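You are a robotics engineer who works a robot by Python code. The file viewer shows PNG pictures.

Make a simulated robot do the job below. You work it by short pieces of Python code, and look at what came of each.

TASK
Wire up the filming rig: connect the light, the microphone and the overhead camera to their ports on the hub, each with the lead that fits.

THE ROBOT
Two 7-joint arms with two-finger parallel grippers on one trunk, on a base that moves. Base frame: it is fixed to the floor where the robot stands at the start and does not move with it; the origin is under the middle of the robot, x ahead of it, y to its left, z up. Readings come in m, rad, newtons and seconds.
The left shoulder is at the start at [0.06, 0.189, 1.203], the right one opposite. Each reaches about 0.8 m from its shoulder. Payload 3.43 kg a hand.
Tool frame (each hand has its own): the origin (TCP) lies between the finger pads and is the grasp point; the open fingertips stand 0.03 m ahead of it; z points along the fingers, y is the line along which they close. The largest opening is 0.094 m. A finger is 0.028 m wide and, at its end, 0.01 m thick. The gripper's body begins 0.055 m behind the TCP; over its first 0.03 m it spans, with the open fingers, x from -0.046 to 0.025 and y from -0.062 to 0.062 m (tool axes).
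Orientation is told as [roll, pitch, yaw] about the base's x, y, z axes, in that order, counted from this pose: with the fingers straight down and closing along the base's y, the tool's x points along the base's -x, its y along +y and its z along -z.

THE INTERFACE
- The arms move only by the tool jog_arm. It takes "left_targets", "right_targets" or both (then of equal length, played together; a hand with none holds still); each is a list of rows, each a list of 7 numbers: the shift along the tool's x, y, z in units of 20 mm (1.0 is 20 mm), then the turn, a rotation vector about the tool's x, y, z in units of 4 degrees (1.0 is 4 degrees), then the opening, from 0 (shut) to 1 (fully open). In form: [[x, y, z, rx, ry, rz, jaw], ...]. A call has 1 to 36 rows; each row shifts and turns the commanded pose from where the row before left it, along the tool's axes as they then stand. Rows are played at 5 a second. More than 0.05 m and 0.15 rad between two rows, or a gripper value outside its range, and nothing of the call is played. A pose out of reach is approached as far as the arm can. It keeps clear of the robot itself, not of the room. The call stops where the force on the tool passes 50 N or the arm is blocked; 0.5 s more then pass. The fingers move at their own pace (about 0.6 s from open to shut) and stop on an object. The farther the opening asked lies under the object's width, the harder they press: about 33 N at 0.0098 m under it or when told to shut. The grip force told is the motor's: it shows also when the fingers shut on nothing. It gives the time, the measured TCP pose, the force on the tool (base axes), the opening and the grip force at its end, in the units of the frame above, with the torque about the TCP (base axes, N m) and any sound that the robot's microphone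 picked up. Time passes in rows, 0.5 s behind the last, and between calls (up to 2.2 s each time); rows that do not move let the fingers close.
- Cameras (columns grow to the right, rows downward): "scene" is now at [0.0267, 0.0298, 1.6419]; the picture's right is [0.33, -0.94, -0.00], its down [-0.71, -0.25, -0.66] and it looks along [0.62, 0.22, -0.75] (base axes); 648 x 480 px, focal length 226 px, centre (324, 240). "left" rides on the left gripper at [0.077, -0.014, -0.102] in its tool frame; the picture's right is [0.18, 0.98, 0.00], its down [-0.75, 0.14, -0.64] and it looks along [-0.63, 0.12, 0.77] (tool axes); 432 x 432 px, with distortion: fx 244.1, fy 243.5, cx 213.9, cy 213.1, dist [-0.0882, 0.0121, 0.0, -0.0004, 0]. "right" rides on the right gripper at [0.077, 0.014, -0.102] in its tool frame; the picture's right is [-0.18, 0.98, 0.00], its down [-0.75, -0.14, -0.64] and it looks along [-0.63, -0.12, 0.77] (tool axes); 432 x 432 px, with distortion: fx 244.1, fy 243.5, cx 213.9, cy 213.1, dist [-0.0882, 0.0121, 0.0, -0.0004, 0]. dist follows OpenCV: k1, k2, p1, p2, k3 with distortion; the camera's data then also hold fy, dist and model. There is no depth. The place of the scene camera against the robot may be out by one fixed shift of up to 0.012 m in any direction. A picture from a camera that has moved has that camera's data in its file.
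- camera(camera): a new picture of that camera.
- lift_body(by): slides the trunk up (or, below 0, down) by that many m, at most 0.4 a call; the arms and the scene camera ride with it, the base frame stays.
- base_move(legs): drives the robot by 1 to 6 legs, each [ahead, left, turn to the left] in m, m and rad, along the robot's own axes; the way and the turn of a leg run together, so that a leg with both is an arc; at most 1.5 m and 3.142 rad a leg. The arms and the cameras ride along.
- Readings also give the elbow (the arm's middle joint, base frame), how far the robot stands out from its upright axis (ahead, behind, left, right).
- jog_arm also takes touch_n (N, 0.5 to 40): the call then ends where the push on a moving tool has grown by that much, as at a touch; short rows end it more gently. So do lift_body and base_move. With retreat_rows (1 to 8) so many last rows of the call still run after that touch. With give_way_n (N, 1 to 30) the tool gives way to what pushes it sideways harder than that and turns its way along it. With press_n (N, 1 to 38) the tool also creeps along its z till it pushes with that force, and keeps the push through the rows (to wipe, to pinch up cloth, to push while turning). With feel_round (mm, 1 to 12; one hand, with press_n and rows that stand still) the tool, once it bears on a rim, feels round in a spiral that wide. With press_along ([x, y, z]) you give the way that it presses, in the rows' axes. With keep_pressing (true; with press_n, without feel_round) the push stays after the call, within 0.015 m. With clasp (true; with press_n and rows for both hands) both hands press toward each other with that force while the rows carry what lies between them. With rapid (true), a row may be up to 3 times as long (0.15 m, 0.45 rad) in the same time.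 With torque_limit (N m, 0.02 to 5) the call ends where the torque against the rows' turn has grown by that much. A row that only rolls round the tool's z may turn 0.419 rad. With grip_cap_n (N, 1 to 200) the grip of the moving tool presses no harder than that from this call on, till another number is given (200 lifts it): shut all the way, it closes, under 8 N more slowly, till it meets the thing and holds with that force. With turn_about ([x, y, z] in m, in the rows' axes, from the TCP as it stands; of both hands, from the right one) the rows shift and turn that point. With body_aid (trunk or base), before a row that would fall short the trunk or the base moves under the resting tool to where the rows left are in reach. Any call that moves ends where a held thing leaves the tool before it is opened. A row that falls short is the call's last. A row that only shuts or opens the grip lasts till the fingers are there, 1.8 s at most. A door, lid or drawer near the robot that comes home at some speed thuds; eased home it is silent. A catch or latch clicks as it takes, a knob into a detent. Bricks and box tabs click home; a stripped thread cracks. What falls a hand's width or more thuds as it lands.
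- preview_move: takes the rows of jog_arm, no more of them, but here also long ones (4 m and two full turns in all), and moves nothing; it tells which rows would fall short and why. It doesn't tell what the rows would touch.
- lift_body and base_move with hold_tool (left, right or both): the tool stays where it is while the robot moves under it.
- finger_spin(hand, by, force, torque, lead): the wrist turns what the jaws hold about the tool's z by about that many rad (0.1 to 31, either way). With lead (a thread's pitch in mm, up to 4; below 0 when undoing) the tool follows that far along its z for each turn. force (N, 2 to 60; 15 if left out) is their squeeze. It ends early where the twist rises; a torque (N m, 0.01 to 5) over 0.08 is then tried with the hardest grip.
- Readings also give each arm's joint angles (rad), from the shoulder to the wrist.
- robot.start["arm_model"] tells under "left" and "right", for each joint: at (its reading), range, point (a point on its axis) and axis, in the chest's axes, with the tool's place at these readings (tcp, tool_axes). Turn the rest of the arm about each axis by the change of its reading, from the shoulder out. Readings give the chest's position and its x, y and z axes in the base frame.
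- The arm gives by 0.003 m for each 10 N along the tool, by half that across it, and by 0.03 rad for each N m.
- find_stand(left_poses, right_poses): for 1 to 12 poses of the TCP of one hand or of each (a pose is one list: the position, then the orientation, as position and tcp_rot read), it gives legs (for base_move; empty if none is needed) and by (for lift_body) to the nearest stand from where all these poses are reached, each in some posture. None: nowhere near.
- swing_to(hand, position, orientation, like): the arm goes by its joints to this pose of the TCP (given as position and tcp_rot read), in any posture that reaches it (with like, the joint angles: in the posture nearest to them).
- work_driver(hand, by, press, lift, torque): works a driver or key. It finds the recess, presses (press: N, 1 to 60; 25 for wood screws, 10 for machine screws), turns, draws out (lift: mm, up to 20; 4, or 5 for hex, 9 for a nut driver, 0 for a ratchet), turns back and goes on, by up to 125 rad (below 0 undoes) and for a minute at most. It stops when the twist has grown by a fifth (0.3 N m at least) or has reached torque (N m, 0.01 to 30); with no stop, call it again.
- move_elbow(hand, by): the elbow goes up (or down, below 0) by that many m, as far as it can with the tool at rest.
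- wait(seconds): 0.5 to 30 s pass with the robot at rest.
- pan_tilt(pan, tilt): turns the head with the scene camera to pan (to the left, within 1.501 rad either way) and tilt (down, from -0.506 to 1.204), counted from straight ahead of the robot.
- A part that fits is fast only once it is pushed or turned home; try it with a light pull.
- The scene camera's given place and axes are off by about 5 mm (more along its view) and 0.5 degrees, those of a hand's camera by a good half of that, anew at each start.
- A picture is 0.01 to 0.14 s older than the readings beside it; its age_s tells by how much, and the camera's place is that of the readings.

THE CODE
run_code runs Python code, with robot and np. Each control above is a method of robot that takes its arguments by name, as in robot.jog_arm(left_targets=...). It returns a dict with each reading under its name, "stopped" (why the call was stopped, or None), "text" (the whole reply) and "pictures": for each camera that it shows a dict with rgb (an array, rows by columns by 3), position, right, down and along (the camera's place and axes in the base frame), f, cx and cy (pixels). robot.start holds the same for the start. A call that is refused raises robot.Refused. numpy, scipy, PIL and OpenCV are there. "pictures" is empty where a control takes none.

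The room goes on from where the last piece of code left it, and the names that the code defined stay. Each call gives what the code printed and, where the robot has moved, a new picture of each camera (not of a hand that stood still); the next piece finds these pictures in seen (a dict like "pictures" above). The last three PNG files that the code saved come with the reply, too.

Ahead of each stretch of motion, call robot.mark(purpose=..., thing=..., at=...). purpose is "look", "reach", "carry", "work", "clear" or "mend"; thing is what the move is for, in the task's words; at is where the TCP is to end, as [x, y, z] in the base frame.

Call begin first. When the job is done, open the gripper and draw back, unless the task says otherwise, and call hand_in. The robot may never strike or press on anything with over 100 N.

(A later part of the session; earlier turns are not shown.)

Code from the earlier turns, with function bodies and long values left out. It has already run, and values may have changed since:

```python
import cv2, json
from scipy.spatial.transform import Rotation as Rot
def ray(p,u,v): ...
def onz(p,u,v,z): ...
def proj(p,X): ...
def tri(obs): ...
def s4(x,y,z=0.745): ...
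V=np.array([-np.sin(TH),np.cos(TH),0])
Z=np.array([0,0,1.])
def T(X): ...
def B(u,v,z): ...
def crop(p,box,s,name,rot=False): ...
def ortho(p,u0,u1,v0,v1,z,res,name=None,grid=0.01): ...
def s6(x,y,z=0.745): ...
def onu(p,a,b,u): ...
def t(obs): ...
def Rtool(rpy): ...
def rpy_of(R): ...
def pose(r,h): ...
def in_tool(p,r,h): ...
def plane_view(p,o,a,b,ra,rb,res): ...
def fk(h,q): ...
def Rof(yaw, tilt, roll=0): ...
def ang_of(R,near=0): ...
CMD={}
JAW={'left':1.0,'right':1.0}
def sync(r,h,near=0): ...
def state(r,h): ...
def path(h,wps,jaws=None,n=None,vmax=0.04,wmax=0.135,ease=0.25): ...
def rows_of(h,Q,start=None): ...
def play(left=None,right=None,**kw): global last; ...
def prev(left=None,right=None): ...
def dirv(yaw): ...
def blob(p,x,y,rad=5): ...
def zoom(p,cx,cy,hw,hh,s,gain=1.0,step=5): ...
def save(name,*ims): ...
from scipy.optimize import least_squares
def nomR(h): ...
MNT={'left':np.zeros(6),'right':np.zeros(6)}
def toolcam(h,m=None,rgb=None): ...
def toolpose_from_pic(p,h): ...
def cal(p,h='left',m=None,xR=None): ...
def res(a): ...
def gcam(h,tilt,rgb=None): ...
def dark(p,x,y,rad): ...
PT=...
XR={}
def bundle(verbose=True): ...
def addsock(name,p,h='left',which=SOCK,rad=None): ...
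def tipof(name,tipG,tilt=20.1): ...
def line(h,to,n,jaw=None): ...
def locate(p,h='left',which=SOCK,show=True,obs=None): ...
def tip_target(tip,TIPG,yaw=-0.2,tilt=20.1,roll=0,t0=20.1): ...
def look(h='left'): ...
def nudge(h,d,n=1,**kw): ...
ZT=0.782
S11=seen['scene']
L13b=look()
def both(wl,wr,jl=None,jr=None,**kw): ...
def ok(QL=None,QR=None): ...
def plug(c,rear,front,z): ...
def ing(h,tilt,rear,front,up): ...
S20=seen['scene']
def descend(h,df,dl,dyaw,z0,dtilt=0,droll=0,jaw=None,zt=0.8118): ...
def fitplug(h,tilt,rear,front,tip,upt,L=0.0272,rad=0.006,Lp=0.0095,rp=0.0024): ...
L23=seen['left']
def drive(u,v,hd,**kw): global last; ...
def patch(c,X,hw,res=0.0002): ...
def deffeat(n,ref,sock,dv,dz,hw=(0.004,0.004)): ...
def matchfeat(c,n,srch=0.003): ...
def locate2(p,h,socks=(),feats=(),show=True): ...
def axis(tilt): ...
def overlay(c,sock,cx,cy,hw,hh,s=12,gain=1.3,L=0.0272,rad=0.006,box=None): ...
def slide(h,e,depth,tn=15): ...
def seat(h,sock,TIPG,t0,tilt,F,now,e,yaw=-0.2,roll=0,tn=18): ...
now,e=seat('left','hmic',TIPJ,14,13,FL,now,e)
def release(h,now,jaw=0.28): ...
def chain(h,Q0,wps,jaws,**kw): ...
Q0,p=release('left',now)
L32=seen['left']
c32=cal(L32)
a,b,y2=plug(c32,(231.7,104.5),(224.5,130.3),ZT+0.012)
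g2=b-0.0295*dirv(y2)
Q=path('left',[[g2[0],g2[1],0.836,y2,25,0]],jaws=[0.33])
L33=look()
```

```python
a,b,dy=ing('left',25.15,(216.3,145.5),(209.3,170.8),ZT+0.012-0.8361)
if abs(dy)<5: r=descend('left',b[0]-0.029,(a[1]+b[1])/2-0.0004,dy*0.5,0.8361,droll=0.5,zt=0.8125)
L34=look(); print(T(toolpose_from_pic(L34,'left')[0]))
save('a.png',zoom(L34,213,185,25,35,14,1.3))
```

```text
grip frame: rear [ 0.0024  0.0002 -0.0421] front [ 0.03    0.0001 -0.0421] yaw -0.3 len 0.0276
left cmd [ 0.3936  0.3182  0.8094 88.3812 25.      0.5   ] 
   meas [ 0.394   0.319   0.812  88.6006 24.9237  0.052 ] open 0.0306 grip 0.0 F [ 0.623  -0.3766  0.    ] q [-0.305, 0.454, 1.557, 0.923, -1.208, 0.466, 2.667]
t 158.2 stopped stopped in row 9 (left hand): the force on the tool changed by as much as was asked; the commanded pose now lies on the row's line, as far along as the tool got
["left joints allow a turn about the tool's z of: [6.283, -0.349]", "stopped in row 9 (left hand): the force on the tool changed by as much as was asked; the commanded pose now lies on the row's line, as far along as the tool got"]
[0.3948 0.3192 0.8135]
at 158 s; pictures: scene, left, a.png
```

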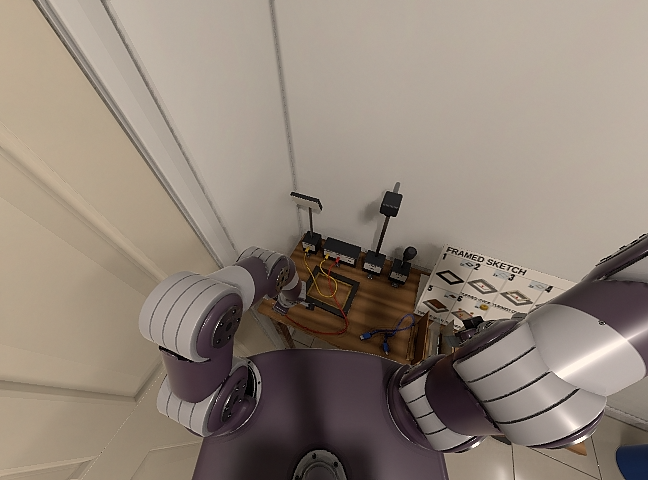

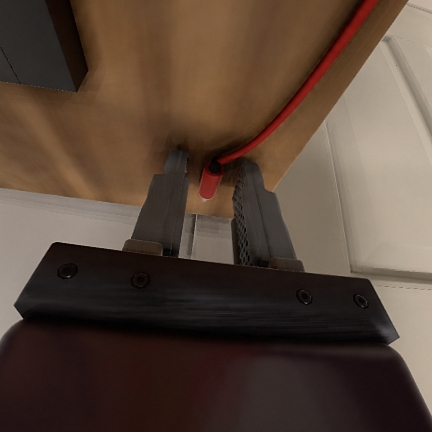

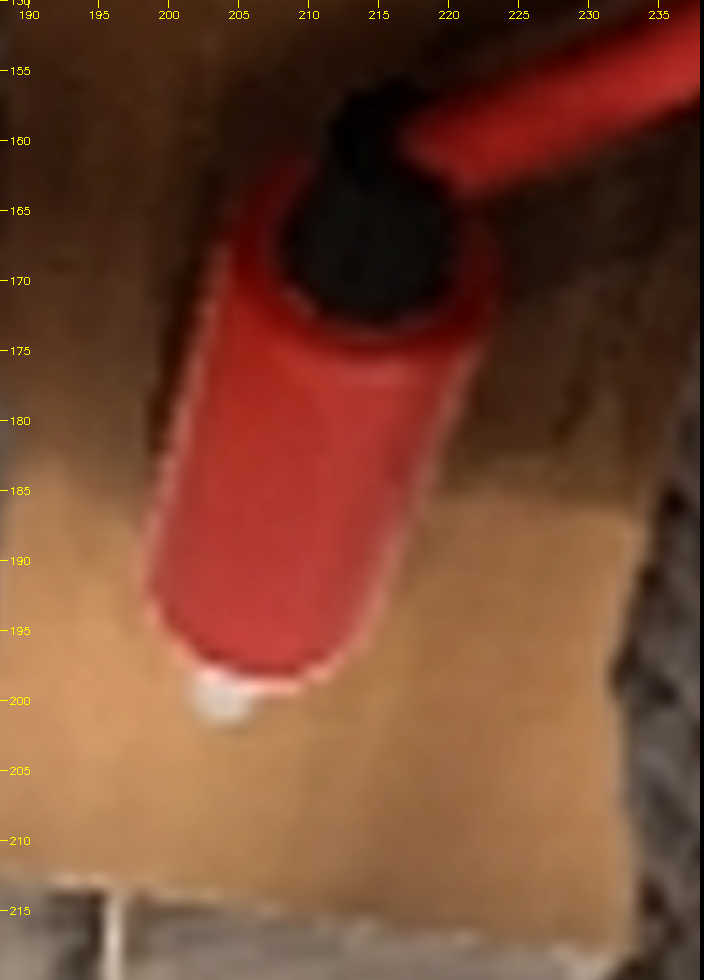

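```python
tp2,pi2,f2=fitplug('left',24.95,(213.2,175.5),(206.3,198.5),(203.8,201.7),-0.0308,Lp=0.014,rp=0.001)
p=CMD['left'].copy(); p[2]+=0.0003
r=play(np.array([[*p,0.15],[*p,0.0],[*p,0.0]]))
L35=look()
Q=path('left',[[0.40,0.305,0.88,84,25,0],[0.45,0.17,1.0,45,25,0],[0.52,0.02,0.95,8,25,0],[0.585,-0.025,0.885,-0.2,25,0]],vmax=0.035)
if ok(Q):
    robot.mark(purpose="carry",thing="the red plug to the microphone's OUT socket",at=list(B(0.645,-0.0754,0.851)))
    r=play(Q)
```

```text
face [ 0.0277 -0.0003 -0.0245] yaw,pitch [-0.3282  0.702 ] tip [ 0.0417 -0.0004 -0.0243] res [ 0.1 -0.  -0.3  0.   0.3 -0.  -0. ]
left cmd [ 0.3936  0.3182  0.8123 88.3812 25.      0.5   ] 
   meas [ 0.3923  0.3195  0.8149 88.5433 24.981   0.0519] open 0.0098 grip 33.1 F [ 0.6911 -0.4499  2.2   ] q [-0.305, 0.45, 1.56, 0.925, -1.208, 0.468, 2.669]
t 159.4 stopped None
["left joints allow a turn about the tool's z of: [6.283, -0.349]"]
19 every row is in reach
left cmd [ 0.585 -0.025  0.885 -0.2   25.     0.   ] 
   meas [ 0.5836 -0.0264  0.8854 -0.1411 25.5543  0.3101] open 0.0102 grip 33.4 F [-0.131   0.2878 -0.6   ] q [-0.908, 0.897, 0.684, 0.965, -0.852, 0.314, 1.34]
t 163.7 stopped None
["left joints allow a turn about the tool's z of: [4.712, -1.92]"]
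at 164 s; pictures: scene, left
```

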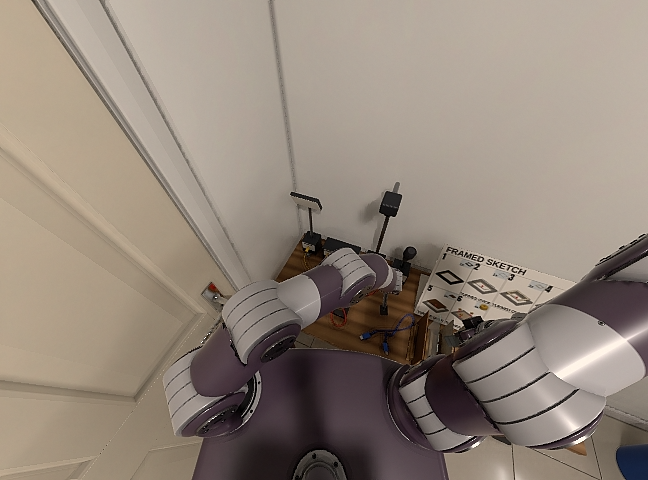

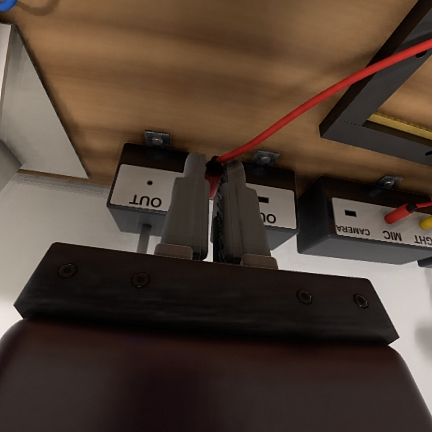

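```python
L36=seen['left']
addsock('L36',L36,which=['micout','hcam'])
s=bundle(False); print(2*s.cost,PT['micout'],PT['camout'],PT['hcam'],MNT['left'])
c36=cal(L36,xR=XR['L36'])
save('a.png',plane_view(c36,B(*PT['micout']),-V,-Z,(-0.04,0.045),(-0.035,0.05),0.0002),zoom(L34,213,185,16,32,12,1.8),zoom(L35,213,185,16,32,12,1.8),zoom(L36,213,185,16,32,12,1.8))
```

```text
micout [150.5134 181.8847] [149.39 182.41] 6
hcam [350.8612 212.2488] [350.04 212.92] 9
32.2818521091655 [ 0.6743 -0.0757  0.826 ] [0.6748 0.0342 0.8261] [0.6752 0.1338 0.8261] [ 0.0009  0.0011  0.0015 -0.0017 -0.0031  0.0002]
at 164 s; pictures: a.png
```

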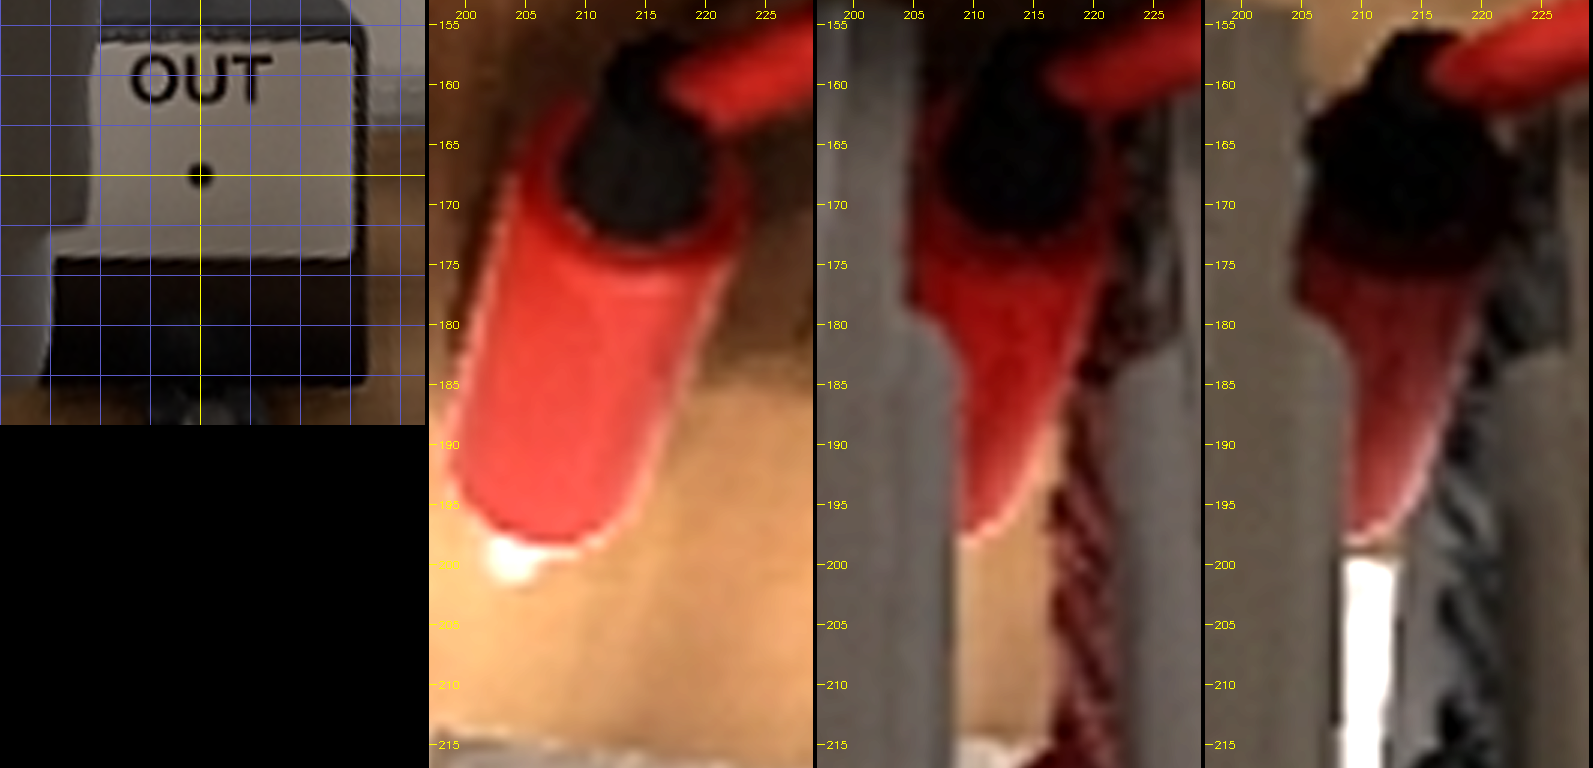

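```python
TIP2=[0.0412,0.0,-0.0246]
deffeat('mic_lr','L36','micout',-0.030,-0.0165,(0.0035,0.004)); deffeat('co_txt','L7','camout',0.0,0.0195,(0.015,0.0055)); deffeat('co_lr','L7','camout',-0.035,-0.0165,(0.004,0.004)); deffeat('co_ll','L7','camout',0.035,-0.0165,(0.004,0.004))
tg=tip_target(PT['micout']-[0.008,0,0],TIP2,tilt=25.3,t0=24.95); print(tg)
Q=path('left',[[tg[0]-0.017,tg[1]+0.006,tg[2]+0.007,-0.2,25,0],tg-[0,0,0,0,0.3,0]],vmax=0.025)
FM=dict(socks=['camout'],feats=['mic_lr','co_txt','co_lr','co_ll'])
if ok(Q):
    r=play(Q)
    now=locate2(look(),'left',**FM); e=tipof('now',TIP2,24.95)-PT['micout']; print('tip err',e)
```

```text
[ 0.6249 -0.0756  0.8504 -0.2    25.3     0.    ]
5 every row is in reach
left cmd [ 0.6249 -0.0756  0.8504 -0.2    25.      0.    ] 
   meas [ 0.6251 -0.0752  0.8534 -0.1411 25.5543  0.3101] open 0.0102 grip 33.5 F [ 0.529 -1.01   0.1  ] q [-0.946, 1.314, 0.33, 0.721, -0.576, 0.468, 1.077]
t 165.6 stopped None
["left joints allow a turn about the tool's z of: [4.014, -2.094]"]
['camout', ('mic_lr', 0.98), ('co_txt', 0.98), ('co_lr', 0.96), ('co_ll', 0.98)] cost 6.9 pose [ 0.6251 -0.0751  0.8526] [ 0.0003 25.4742  0.2689]
tip err [-0.0078  0.0007  0.0023]
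at 166 s; pictures: scene, left
```

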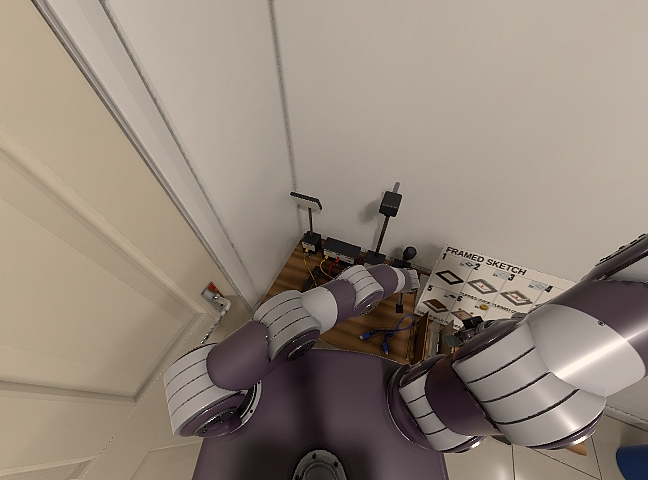

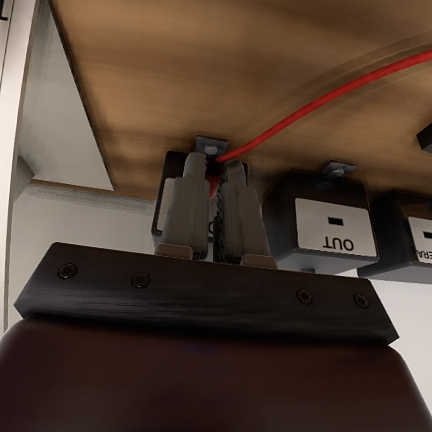

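```python
keep=CMD['left'].copy()
r=drive(0.095,-0.015,0,hold_tool='left'); print(r['left_joint angles'],r['left_force'])
now=locate2(look(),'left',**FM); e=tipof('now',TIP2,24.95)-PT['micout']; print('tip err',e)
```

```text
None [ 0.0944 -0.016   0.    ] -0.17475657878558318 head pan, tilt: [0.051, 0.902]
left [ 0.6242 -0.0781  0.8526 -0.2961 25.5548  0.4652] 0.0102
right [ 0.3116 -0.3874  0.9964 19.8646 14.324  -0.0555] 0.0369
[-0.574, 0.937, 0.792, 0.845, -0.927, 0.304, 1.431] [0.1, 0.4, -0.2]
['camout', ('mic_lr', 0.96), ('co_txt', 0.98), ('co_lr', 0.97), ('co_ll', 0.99)] cost 6.0 pose [ 0.624  -0.0782  0.8521] [-0.2228 25.6748  0.4879]
tip err [-0.0087 -0.0025  0.002 ]
at 169 s; pictures: scene, right
```

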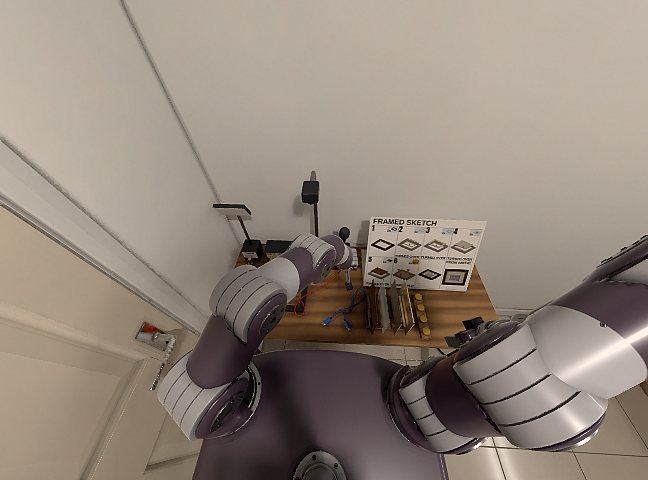

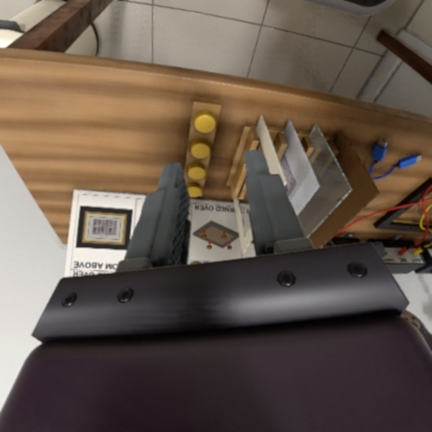

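```python
R37=seen['right']; S37=seen['scene']
robot.mark(purpose="work",thing="the red plug into the microphone's OUT socket",at=list(B(0.645,-0.0757,0.851)))
r=nudge('left',[0.0065,0.0024,-0.002,0,0,-0.2],2)
now=locate2(look(),'left',**FM); e=tipof('now',TIP2,24.95)-PT['micout']; print('tip err',e)
if np.linalg.norm(e[1:])<0.0016:
    r=play(line('left',CMD['left'],2),press_n=16,feel_round=4,press_along=axis(25.5))
    now=locate2(look(),'left',**FM); e=tipof('now',TIP2,24.95)-PT['micout']; print('tip err',e)
    save('a.png',zoom(L36,213,185,16,32,12,1.8),zoom(look(),213,185,16,32,12,1.8))
```

```text
left cmd [ 0.6307 -0.0757  0.8506 -0.2961 25.5548  0.2652] 
   meas [ 0.6302 -0.0752  0.8525 -0.2714 25.555   0.5169] open 0.0102 grip 33.3 F [-2.0518  0.0045  0.3   ] q [-0.564, 0.967, 0.757, 0.843, -0.906, 0.304, 1.4]
t 170.2 stopped None
["left joints allow a turn about the tool's z of: [4.887, -2.094]"]
['camout', ('mic_lr', 0.98), ('co_txt', 0.98), ('co_lr', 0.98), ('co_ll', 0.96)] cost 4.5 pose [ 0.6299 -0.0761  0.8508] [-0.2222 25.6266  0.5193]
tip err [-0.0029 -0.0003  0.0007]
left cmd [ 0.6307 -0.0757  0.8506 -0.2961 25.5548  0.2652] 
   meas [ 0.6457 -0.0754  0.8534 -0.7013 20.5698  0.4291] open 0.0102 grip 33.2 F [-2.1931  0.0097  0.7   ] q [-0.527, 1.115, 0.463, 0.949, -0.552, 0.353, 1.016]
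t 175.2 stopped stopped in row 2 (left hand): it sank and bears again, or is held from two sides; the commanded pose is now the measured one
["left joints allow a turn about the tool's z of: [4.189, -2.094]", 'the left tool went since the first touch: [0.006, 0.0069, 0.0019]', 'heard: snap', 'stopped in row 2 (left hand): it sank and bears again, or is held from two sides; the commanded pose is now the measured one']
['camout', ('mic_lr', 0.99), ('co_txt', 0.97), ('co_lr', 0.97), ('co_ll', 0.97)] cost 10.9 pose [ 0.6452 -0.0752  0.8528] [-0.4506 20.5213  0.6125]
tip err [ 0.0101  0.0005 -0.0009]
at 175 s; pictures: scene, left, a.png
```

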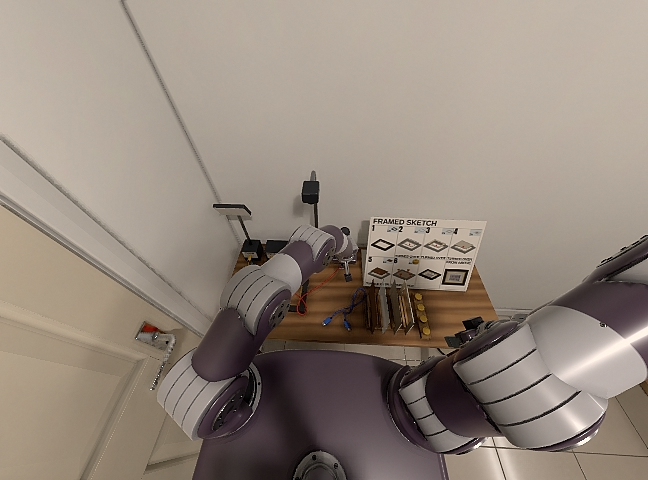

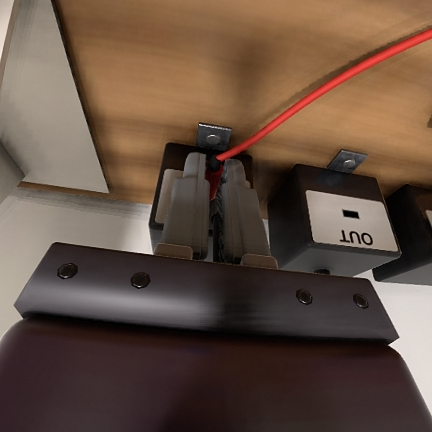

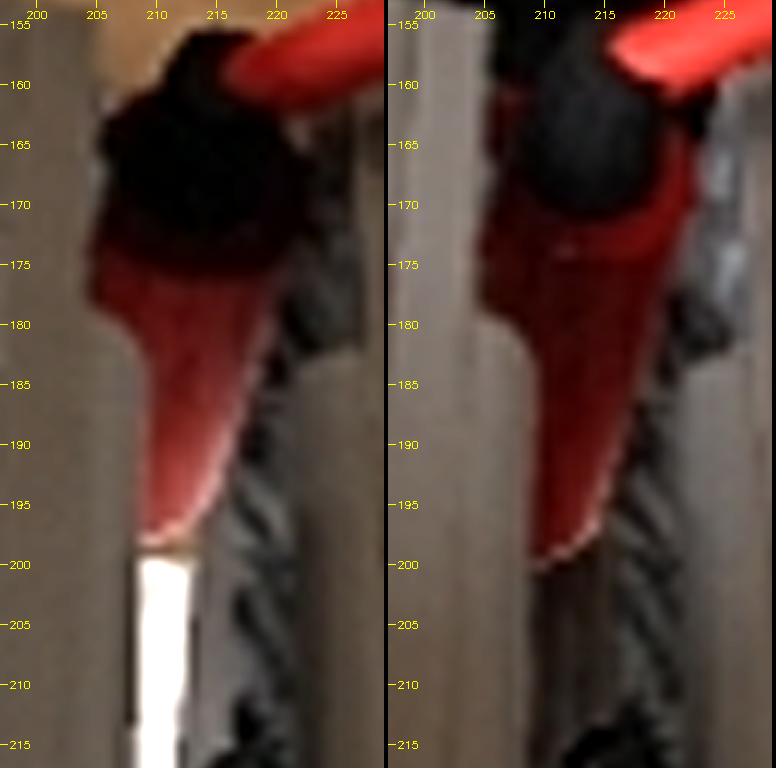

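```python
now,e=seat('left','micout',TIP2,24.95,22,FM,now,np.array([e[0],e[1]*2,e[2]*2*0.7]),yaw=-0.3,roll=0.4)
```

```text
left cmd [ 0.6565 -0.0752  0.8521 -0.3    22.      0.4   ] 
   meas [ 0.6454 -0.0753  0.8529 -0.6027 21.1999  0.3739] open 0.0102 grip 32.9 F [-8.2702  0.2325  3.9   ] q [-0.527, 1.11, 0.478, 0.944, -0.579, 0.342, 1.042]
t 177.0 stopped stopped in row 6 (left hand): the force on the tool changed by as much as was asked; the commanded pose now lies on the row's line, as far along as the tool got
["left joints allow a turn about the tool's z of: [4.189, -2.094]", "stopped in row 6 (left hand): the force on the tool changed by as much as was asked; the commanded pose now lies on the row's line, as far along as the tool got"]
['camout', ('mic_lr', 0.98), ('co_txt', 0.98), ('co_lr', 0.97), ('co_ll', 0.97)] cost 7.5 pose [ 0.6446 -0.0752  0.8524] [-0.559  21.0682  0.5057]
pressed: tip err [ 0.0098  0.0004 -0.0009]
left cmd [ 0.6404 -0.0752  0.8524 -0.559  21.0682  0.5057] 
   meas [ 0.6441 -0.0738  0.8527 -0.6337 21.9449  0.4252] open 0.0102 grip 33.1 F [ 0.2153 -1.8476  1.    ] q [-0.532, 1.086, 0.522, 0.935, -0.644, 0.326, 1.11]
t 177.7 stopped None
["left joints allow a turn about the tool's z of: [4.363, -2.094]"]
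['camout', ('mic_lr', 0.98), ('co_txt', 0.98), ('co_lr', 0.97), ('co_ll', 0.97)] cost 7.1 pose [ 0.6442 -0.0751  0.8521] [-0.5878 22.0065  0.5189]
pulled: tip err [ 0.0097  0.0004 -0.0006]
at 178 s; pictures: scene
```

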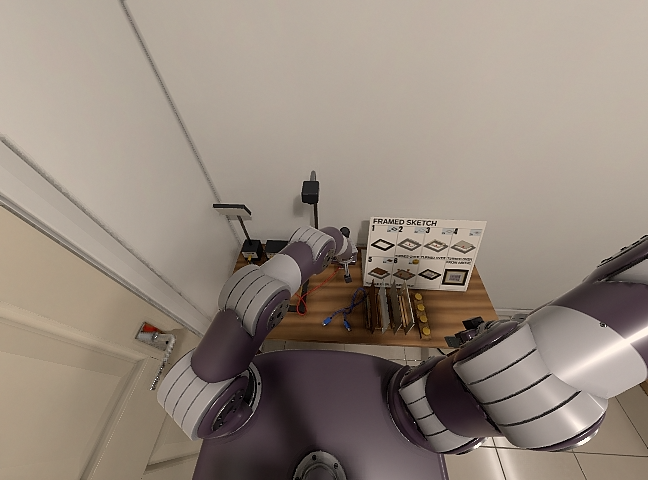

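```python
r=nudge('left',[-0.0018,0,0],1)
now=locate2(look(),'left',**FM); e=tipof('now',TIP2,24.95)-PT['micout']; print('tip err',e)
Rn=look('right'); Sn=look('scene')
save('a.png',zoom(Rn,395,165,37,35,12,1.5),zoom(Sn,340,305,30,30,14,1.7))
```

```text
left cmd [ 0.6386 -0.0752  0.8524 -0.559  21.0682  0.5057] 
   meas [ 0.6439 -0.0738  0.8528 -0.5531 22.1743  0.4775] open 0.0102 grip 32.6 F [ 4.3708 -0.4433  0.4   ] q [-0.534, 1.077, 0.536, 0.932, -0.663, 0.326, 1.131]
t 178.1 stopped None
["left joints allow a turn about the tool's z of: [4.363, -2.094]"]
['camout', ('mic_lr', 0.98), ('co_txt', 0.98), ('co_lr', 0.97), ('co_ll', 0.96)] cost 8.2 pose [ 0.6441 -0.0752  0.8522] [-0.5474 22.2309  0.4915]
tip err [ 0.0098  0.0004 -0.0004]
at 178 s; pictures: scene, a.png
```

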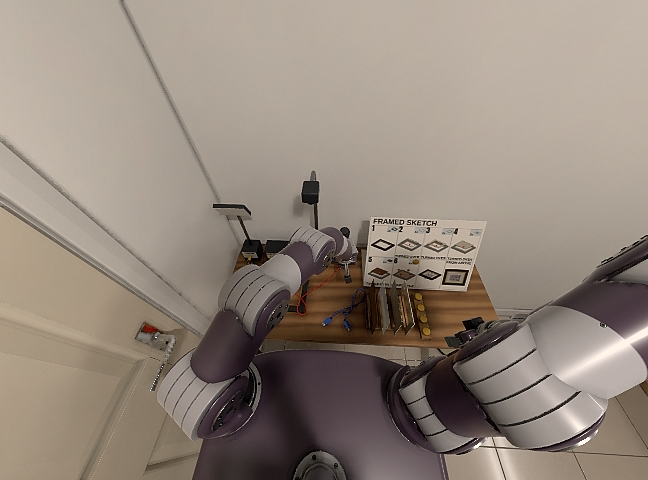

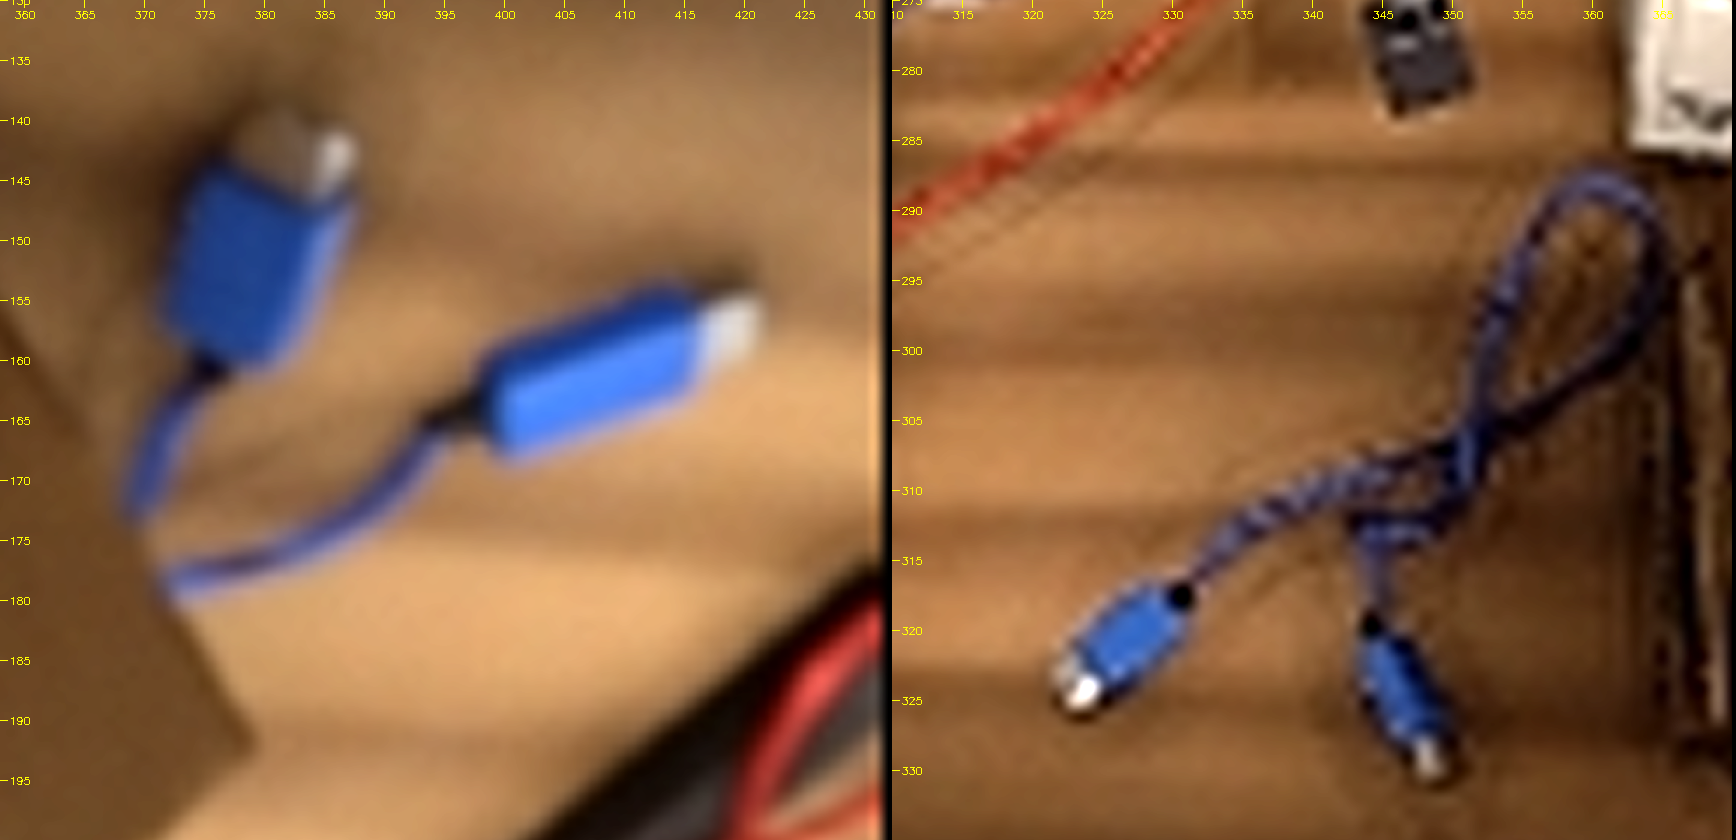

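```python
def boxpts(a,dims):
    L,W,H=dims; R=Rot.from_euler('ZYX',[a[3],-a[4],a[5]],degrees=True).as_matrix()
    return lambda i,j,k: a[:3]+R@np.array([i*L/2,j*W/2,k*H/2])
def fitbox(obs,a0,dims=(0.0272,0.0165,0.009),free=False,table=True,toB=True):
    def res(x):
        d=x[6:9] if free else dims; f=boxpts(x,d); o=[]
        for c,ijk,px in obs:
            X=f(*ijk); o+=list((proj(c,B(*X) if toB else X)[0]-px)/0.7)
        if table is not False:
            low=min(f(i,j,k)[2] for i in(1,-1) for j in(1,-1) for k in(1,-1)); o.append((low-(ZT if table is True else table))/0.0007)
        if free: o+=list((x[6:9]-dims)/0.002)
        return o
    x0=np.r_[a0,dims] if free else np.array(a0,float)
    s=least_squares(res,x0,x_scale=[.001]*3+[1]*3+([.001]*3 if free else [])); print('centre',s.x[:3],'yaw,pitch,roll',s.x[3:6],s.x[6:],'cost %.1f'%(2*s.cost)); return s.x
c13=cal(L13b); c37=cal(Rn,'right')
x2=fitbox([(c13,(-1,-1,1),(83.5,125)),(c13,(-1,1,1),(107.5,146)),(c13,(1,1,1),(75.5,159.5)),(c13,(1,-1,1),(53,140)),(c13,(-1,-1,-1),(88.5,113.5))],[0.415,-0.03,0.787,130,0,0],free=True)
x1=fitbox([(c13,(-1,-1,1),(198,183.5)),(c13,(-1,-1,-1),(187.7,177.5)),(c13,(-1,1,1),(215.5,164)),(c13,(1,-1,-1),(198,203)),(c13,(1,-1,1),(208.5,207)),(c13,(1,1,1),(222,190))],[0.405,-0.095,0.79,-160,0,-45],free=True)
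def drawbox(c,x,cx,cy,hw,hh,s=12,gain=1.5,dims=None,toB=True):
    im=zoom(c,cx,cy,hw,hh,s,gain); f=boxpts(x,x[6:9] if dims is None else dims); o=np.array([int(cx-hw),int(cy-hh)])
    cs=[(i,j,k) for i in(1,-1) for j in(1,-1) for k in(1,-1)]
    for p_ in cs:
        for q_ in cs:
            if sum(a!=b for a,b in zip(p_,q_))==1:
                XX=np.array([f(*p_),f(*q_)]); XX=np.array([B(*X) for X in XX]) if toB else XX
                q=((proj(c,XX)-o)*s).astype(int); cv2.line(im,tuple(int(v) for v in q[0]),tuple(int(v) for v in q[1]),(255,255,0),1)
    return im
save('a.png',drawbox(c37,x2,408,160,22,20),drawbox(c37,x1,380,152,20,20),drawbox(c13,x2,82,136,36,30,9))
```

```text
centre [ 0.4183 -0.0204  0.7861] yaw,pitch,roll [130.1837   0.      -0.1693] [0.0259 0.0161 0.0083] cost 5.1
centre [ 0.4059 -0.0944  0.7911] yaw,pitch,roll [-154.6436   -0.5049  -56.9331] [0.0265 0.0161 0.0083] cost 3.9
at 178 s; pictures: a.png
```

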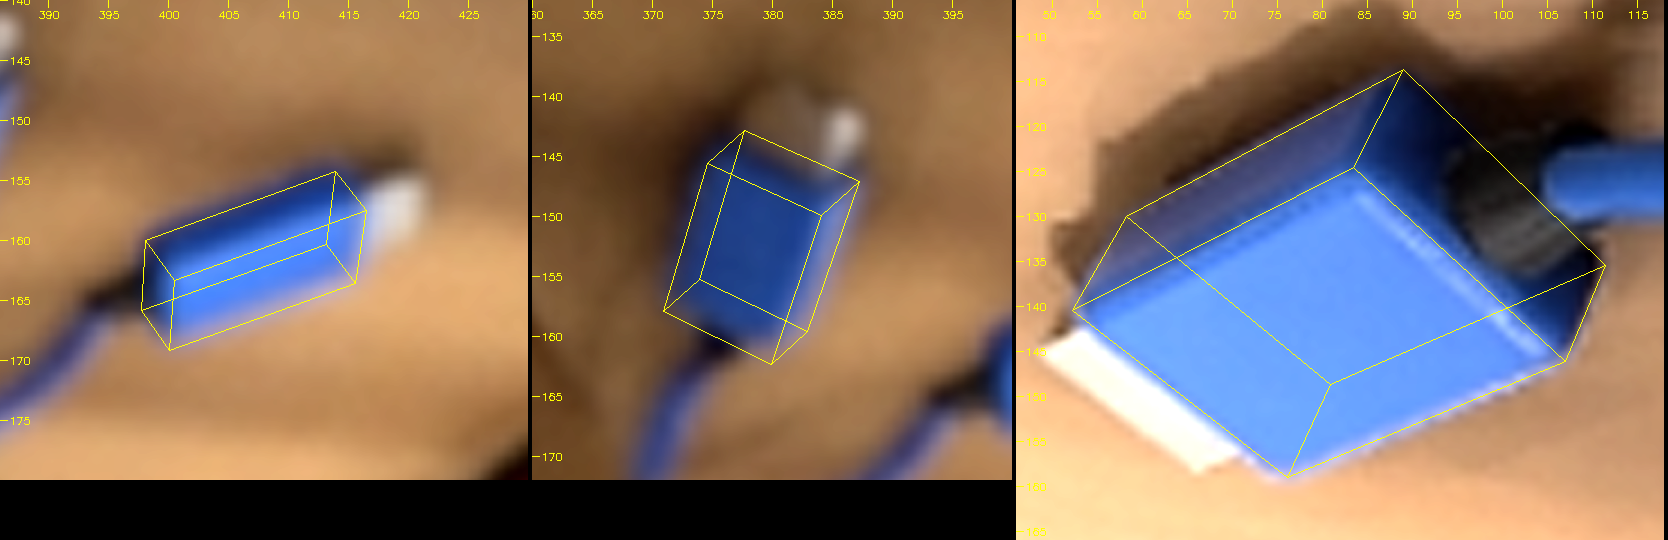

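```python
robot.mark(purpose="clear",thing="the red plug in the microphone",at=list(B(0.60,-0.07,0.91)))
Q0,p=release('left',now); Q1=chain('left',Q0,[[0.612,-0.072,0.895,-3,22,0]],[0.3],n=2)
r=play(np.vstack([Q0,Q1]))
DU=(0.0265,0.0161,0.0086)
y2=130.2; face=x2[:3]+0.0132*dirv(y2); gP=face-0.0255*dirv(y2); gP[2]=0.812; print(gP)
QL,QR=both([[0.55,0.03,0.95,-30,18,0],[0.44,0.20,0.97,-110,12,0]],[[0.39,-0.22,1.0,65,13,0],[0.42,-0.06,0.95,115,12,0],[gP[0],gP[1],0.84,y2,12,0]],jl=[0.35,0.42],jr=[0.4,0.4,0.4])
if ok(QL,QR):
    robot.mark(purpose="reach",thing="the blue lead's flat plug, for the overhead camera",at=list(B(*gP)))
    r=play(QL,QR)
```

```text
left cmd [ 0.612 -0.072  0.895 -3.    22.    -0.   ] 
   meas [ 0.6151 -0.0695  0.8927 -2.9693 22.7465 -0.1057] open 0.0286 grip 0.1 F [ 0.199  -0.3611  0.    ] q [-0.552, 0.819, 0.698, 1.072, -0.768, 0.272, 1.223]
t 179.7 stopped None
["left joints allow a turn about the tool's z of: [4.538, -2.094]"]
[ 0.4262 -0.0298  0.812 ]
19 every row is in reach
left cmd [   0.44    0.2     0.97 -110.     12.      0.  ] 
   meas [   0.4403    0.2004    0.9639 -110.2864   12.0918    1.1205] open 0.039 grip 0.0 F [-0.131   0.2878 -0.4   ] q [0.236, 0.696, 0.035, 2.281, -2.45, -0.293, 0.309]
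right cmd [  0.4262  -0.0298   0.84   130.2     12.       0.    ] 
   meas [  0.4261  -0.03     0.8406 129.944   12.0321   0.    ] open 0.0369 grip 0.1 F [0.4343 0.2671 1.    ] q [-0.452, 0.827, 0.593, 1.655, -2.098, -0.234, 0.283]
t 184.6 stopped None
["left joints allow a turn about the tool's z of: [3.491, -2.618]", "right joints allow a turn about the tool's z of: [3.142, -3.84]"]
at 185 s; pictures: scene, right, left
```

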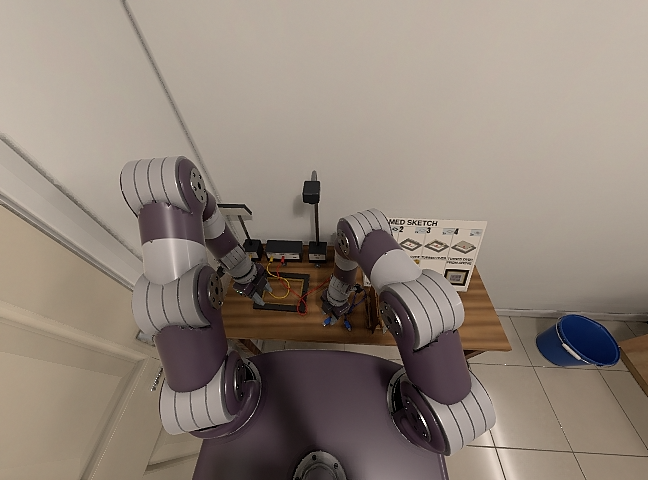

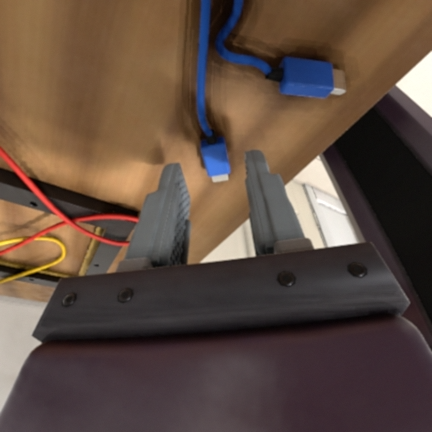

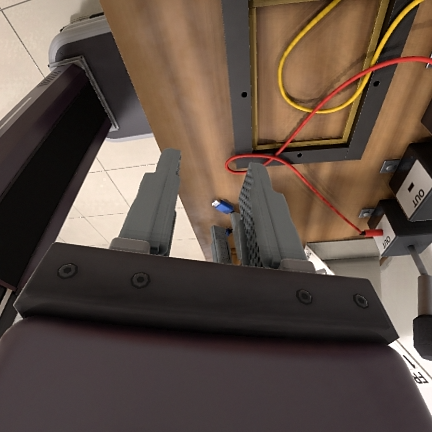

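```python
R38=seen['right']; L38=seen['left']; print(T(toolpose_from_pic(R38,'right')[0]))
now_l=locate2(L38,'left',['camout'],['co_txt'])
save('a.png',overlay(cal(L38,xR=XR['now']),'micout',377,234,22,16,20,1.5))
save('b.png',zoom(R38,217,158,25,30,14,1.4),zoom(R38,310,78,42,26,9,1.4))
```

```text
[ 0.4259 -0.0315  0.8411]
['camout', ('co_txt', 0.9)] cost 2.3 pose [0.4389 0.1985 0.9641] [-110.1552   12.1642    1.0657]
at 185 s; pictures: a.png, b.png
```

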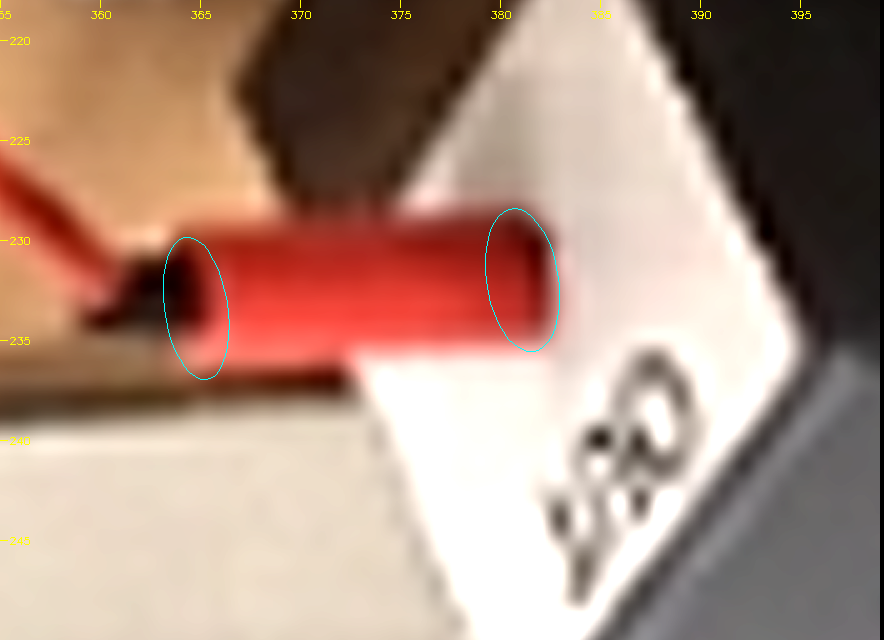

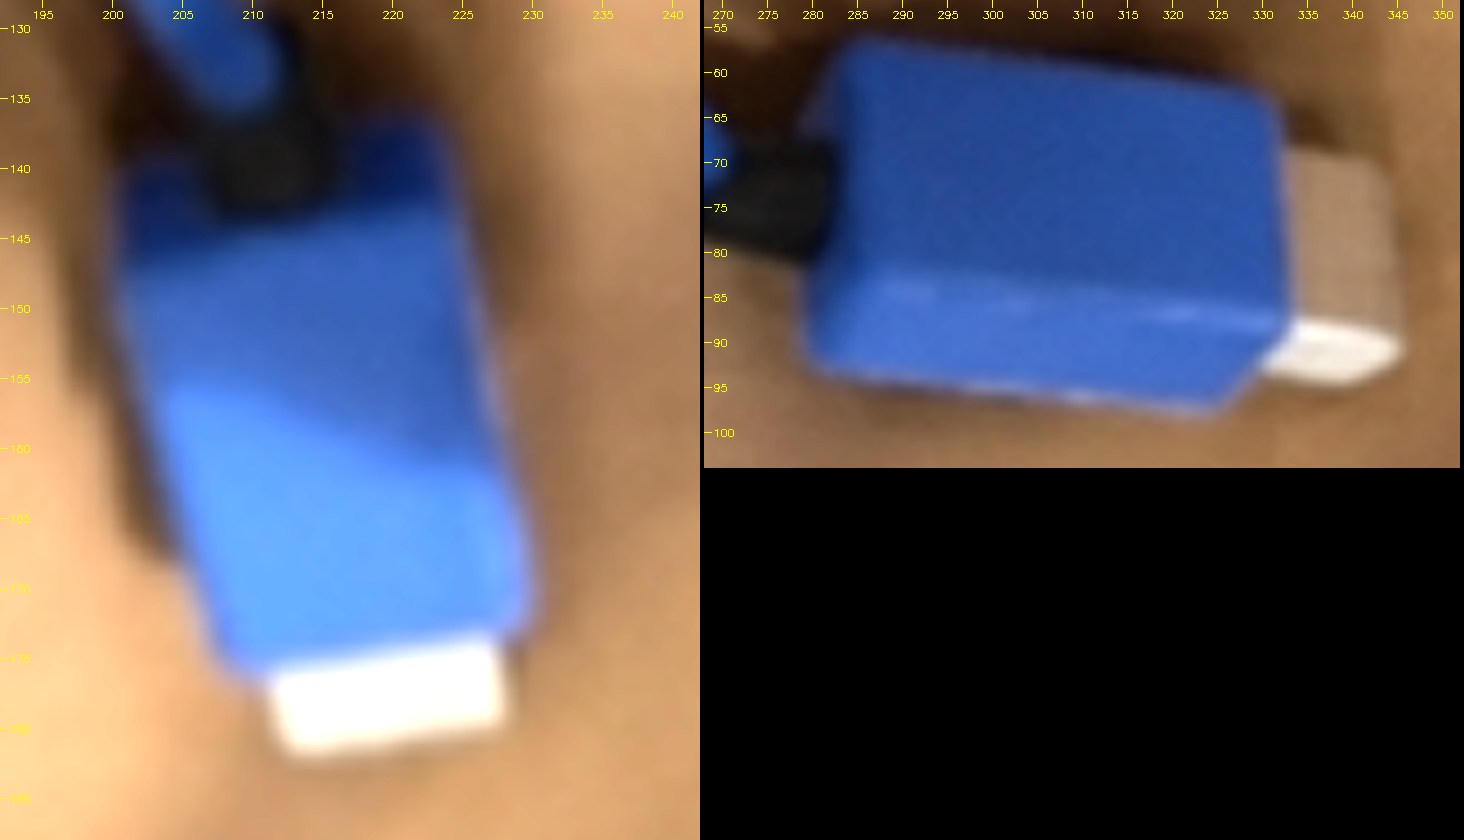

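```python
a,b,dy=ing('right',12.03,(212.2,145),(219.2,175),ZT+0.0086-0.8408)
if abs(dy)<5: r=descend('right',b[0]-0.0250,(a[1]+b[1])/2,dy,0.8408,jaw=0.36,zt=0.8122)
R39=look('right'); print(T(toolpose_from_pic(R39,'right')[0]))
save('a.png',zoom(R39,217,187,28,35,14,1.5))
```

```text
grip frame: rear [-0.0018  0.0003 -0.0502] front [ 0.0255  0.0005 -0.0502] yaw 0.5 len 0.0273
right cmd [  0.4256  -0.0297   0.8084 130.6768  12.       0.    ] 
   meas [  0.4254  -0.0305   0.8131 130.278   11.9749   0.2242] open 0.0342 grip 0.1 F [-0.6334  0.094   0.1   ] q [-0.452, 0.895, 0.642, 1.555, -2.047, -0.227, 0.223]
t 187.1 stopped stopped in row 10 (right hand): the force on the tool changed by as much as was asked; the commanded pose now lies on the row's line, as far along as the tool got
["right joints allow a turn about the tool's z of: [3.316, -3.84]", "stopped in row 10 (right hand): the force on the tool changed by as much as was asked; the commanded pose now lies on the row's line, as far along as the tool got"]
[ 0.4245 -0.0323  0.8124]
at 187 s; pictures: scene, right, a.png
```

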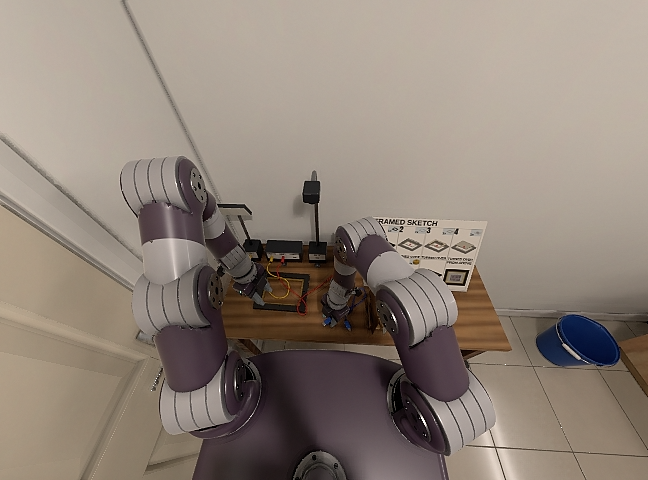

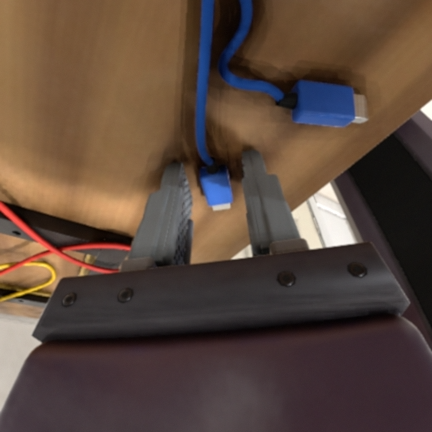

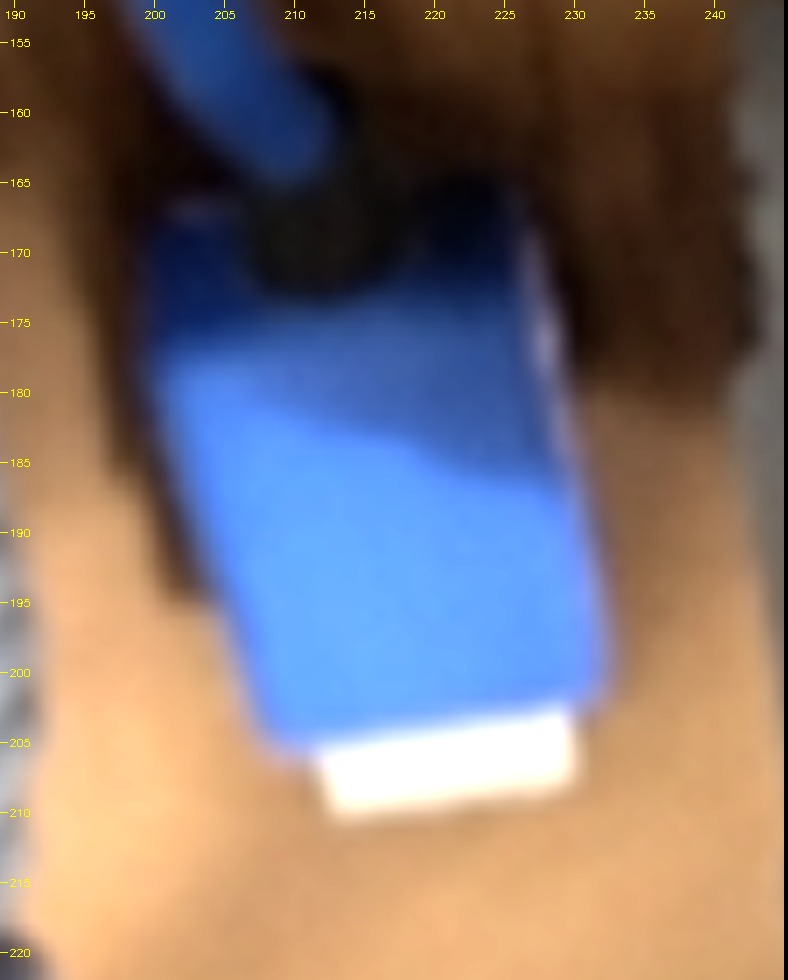

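```python
upt=-0.0305
a,b,dy=ing('right',12,(213.2,175),(220.3,204),upt+0.0086); tipq=onz(gcam('right',12),221.4,209.5,upt+0.0043+0.00225); print(tipq)
TIPU=[tipq[0]-0.0004,-0.0002,upt+0.0043]
p=CMD['right'].copy()
r=play(right=np.array([[*p,0.2],[*p,0.0],[*p,0.0]]))
R40=look('right'); save('a.png',zoom(R39,217,187,22,35,12,1.5),zoom(R40,217,187,22,35,12,1.5))
```

```text
grip frame: rear [-0.0015 -0.0002 -0.0219] front [ 0.0252 -0.0003 -0.0219] yaw -0.1 len 0.0267
[ 0.0336 -0.0007 -0.0239]
right cmd [  0.4256  -0.0297   0.8131 130.6768  12.       0.    ] 
   meas [  0.4246  -0.0302   0.8122 130.3906  11.8029  -0.0561] open 0.0162 grip 33.2 F [-0.2878 -0.131   3.6   ] q [-0.454, 0.881, 0.665, 1.546, -2.026, -0.222, 0.204]
t 188.1 stopped None
["right joints allow a turn about the tool's z of: [3.316, -3.84]"]
at 188 s; pictures: scene, right, a.png
```

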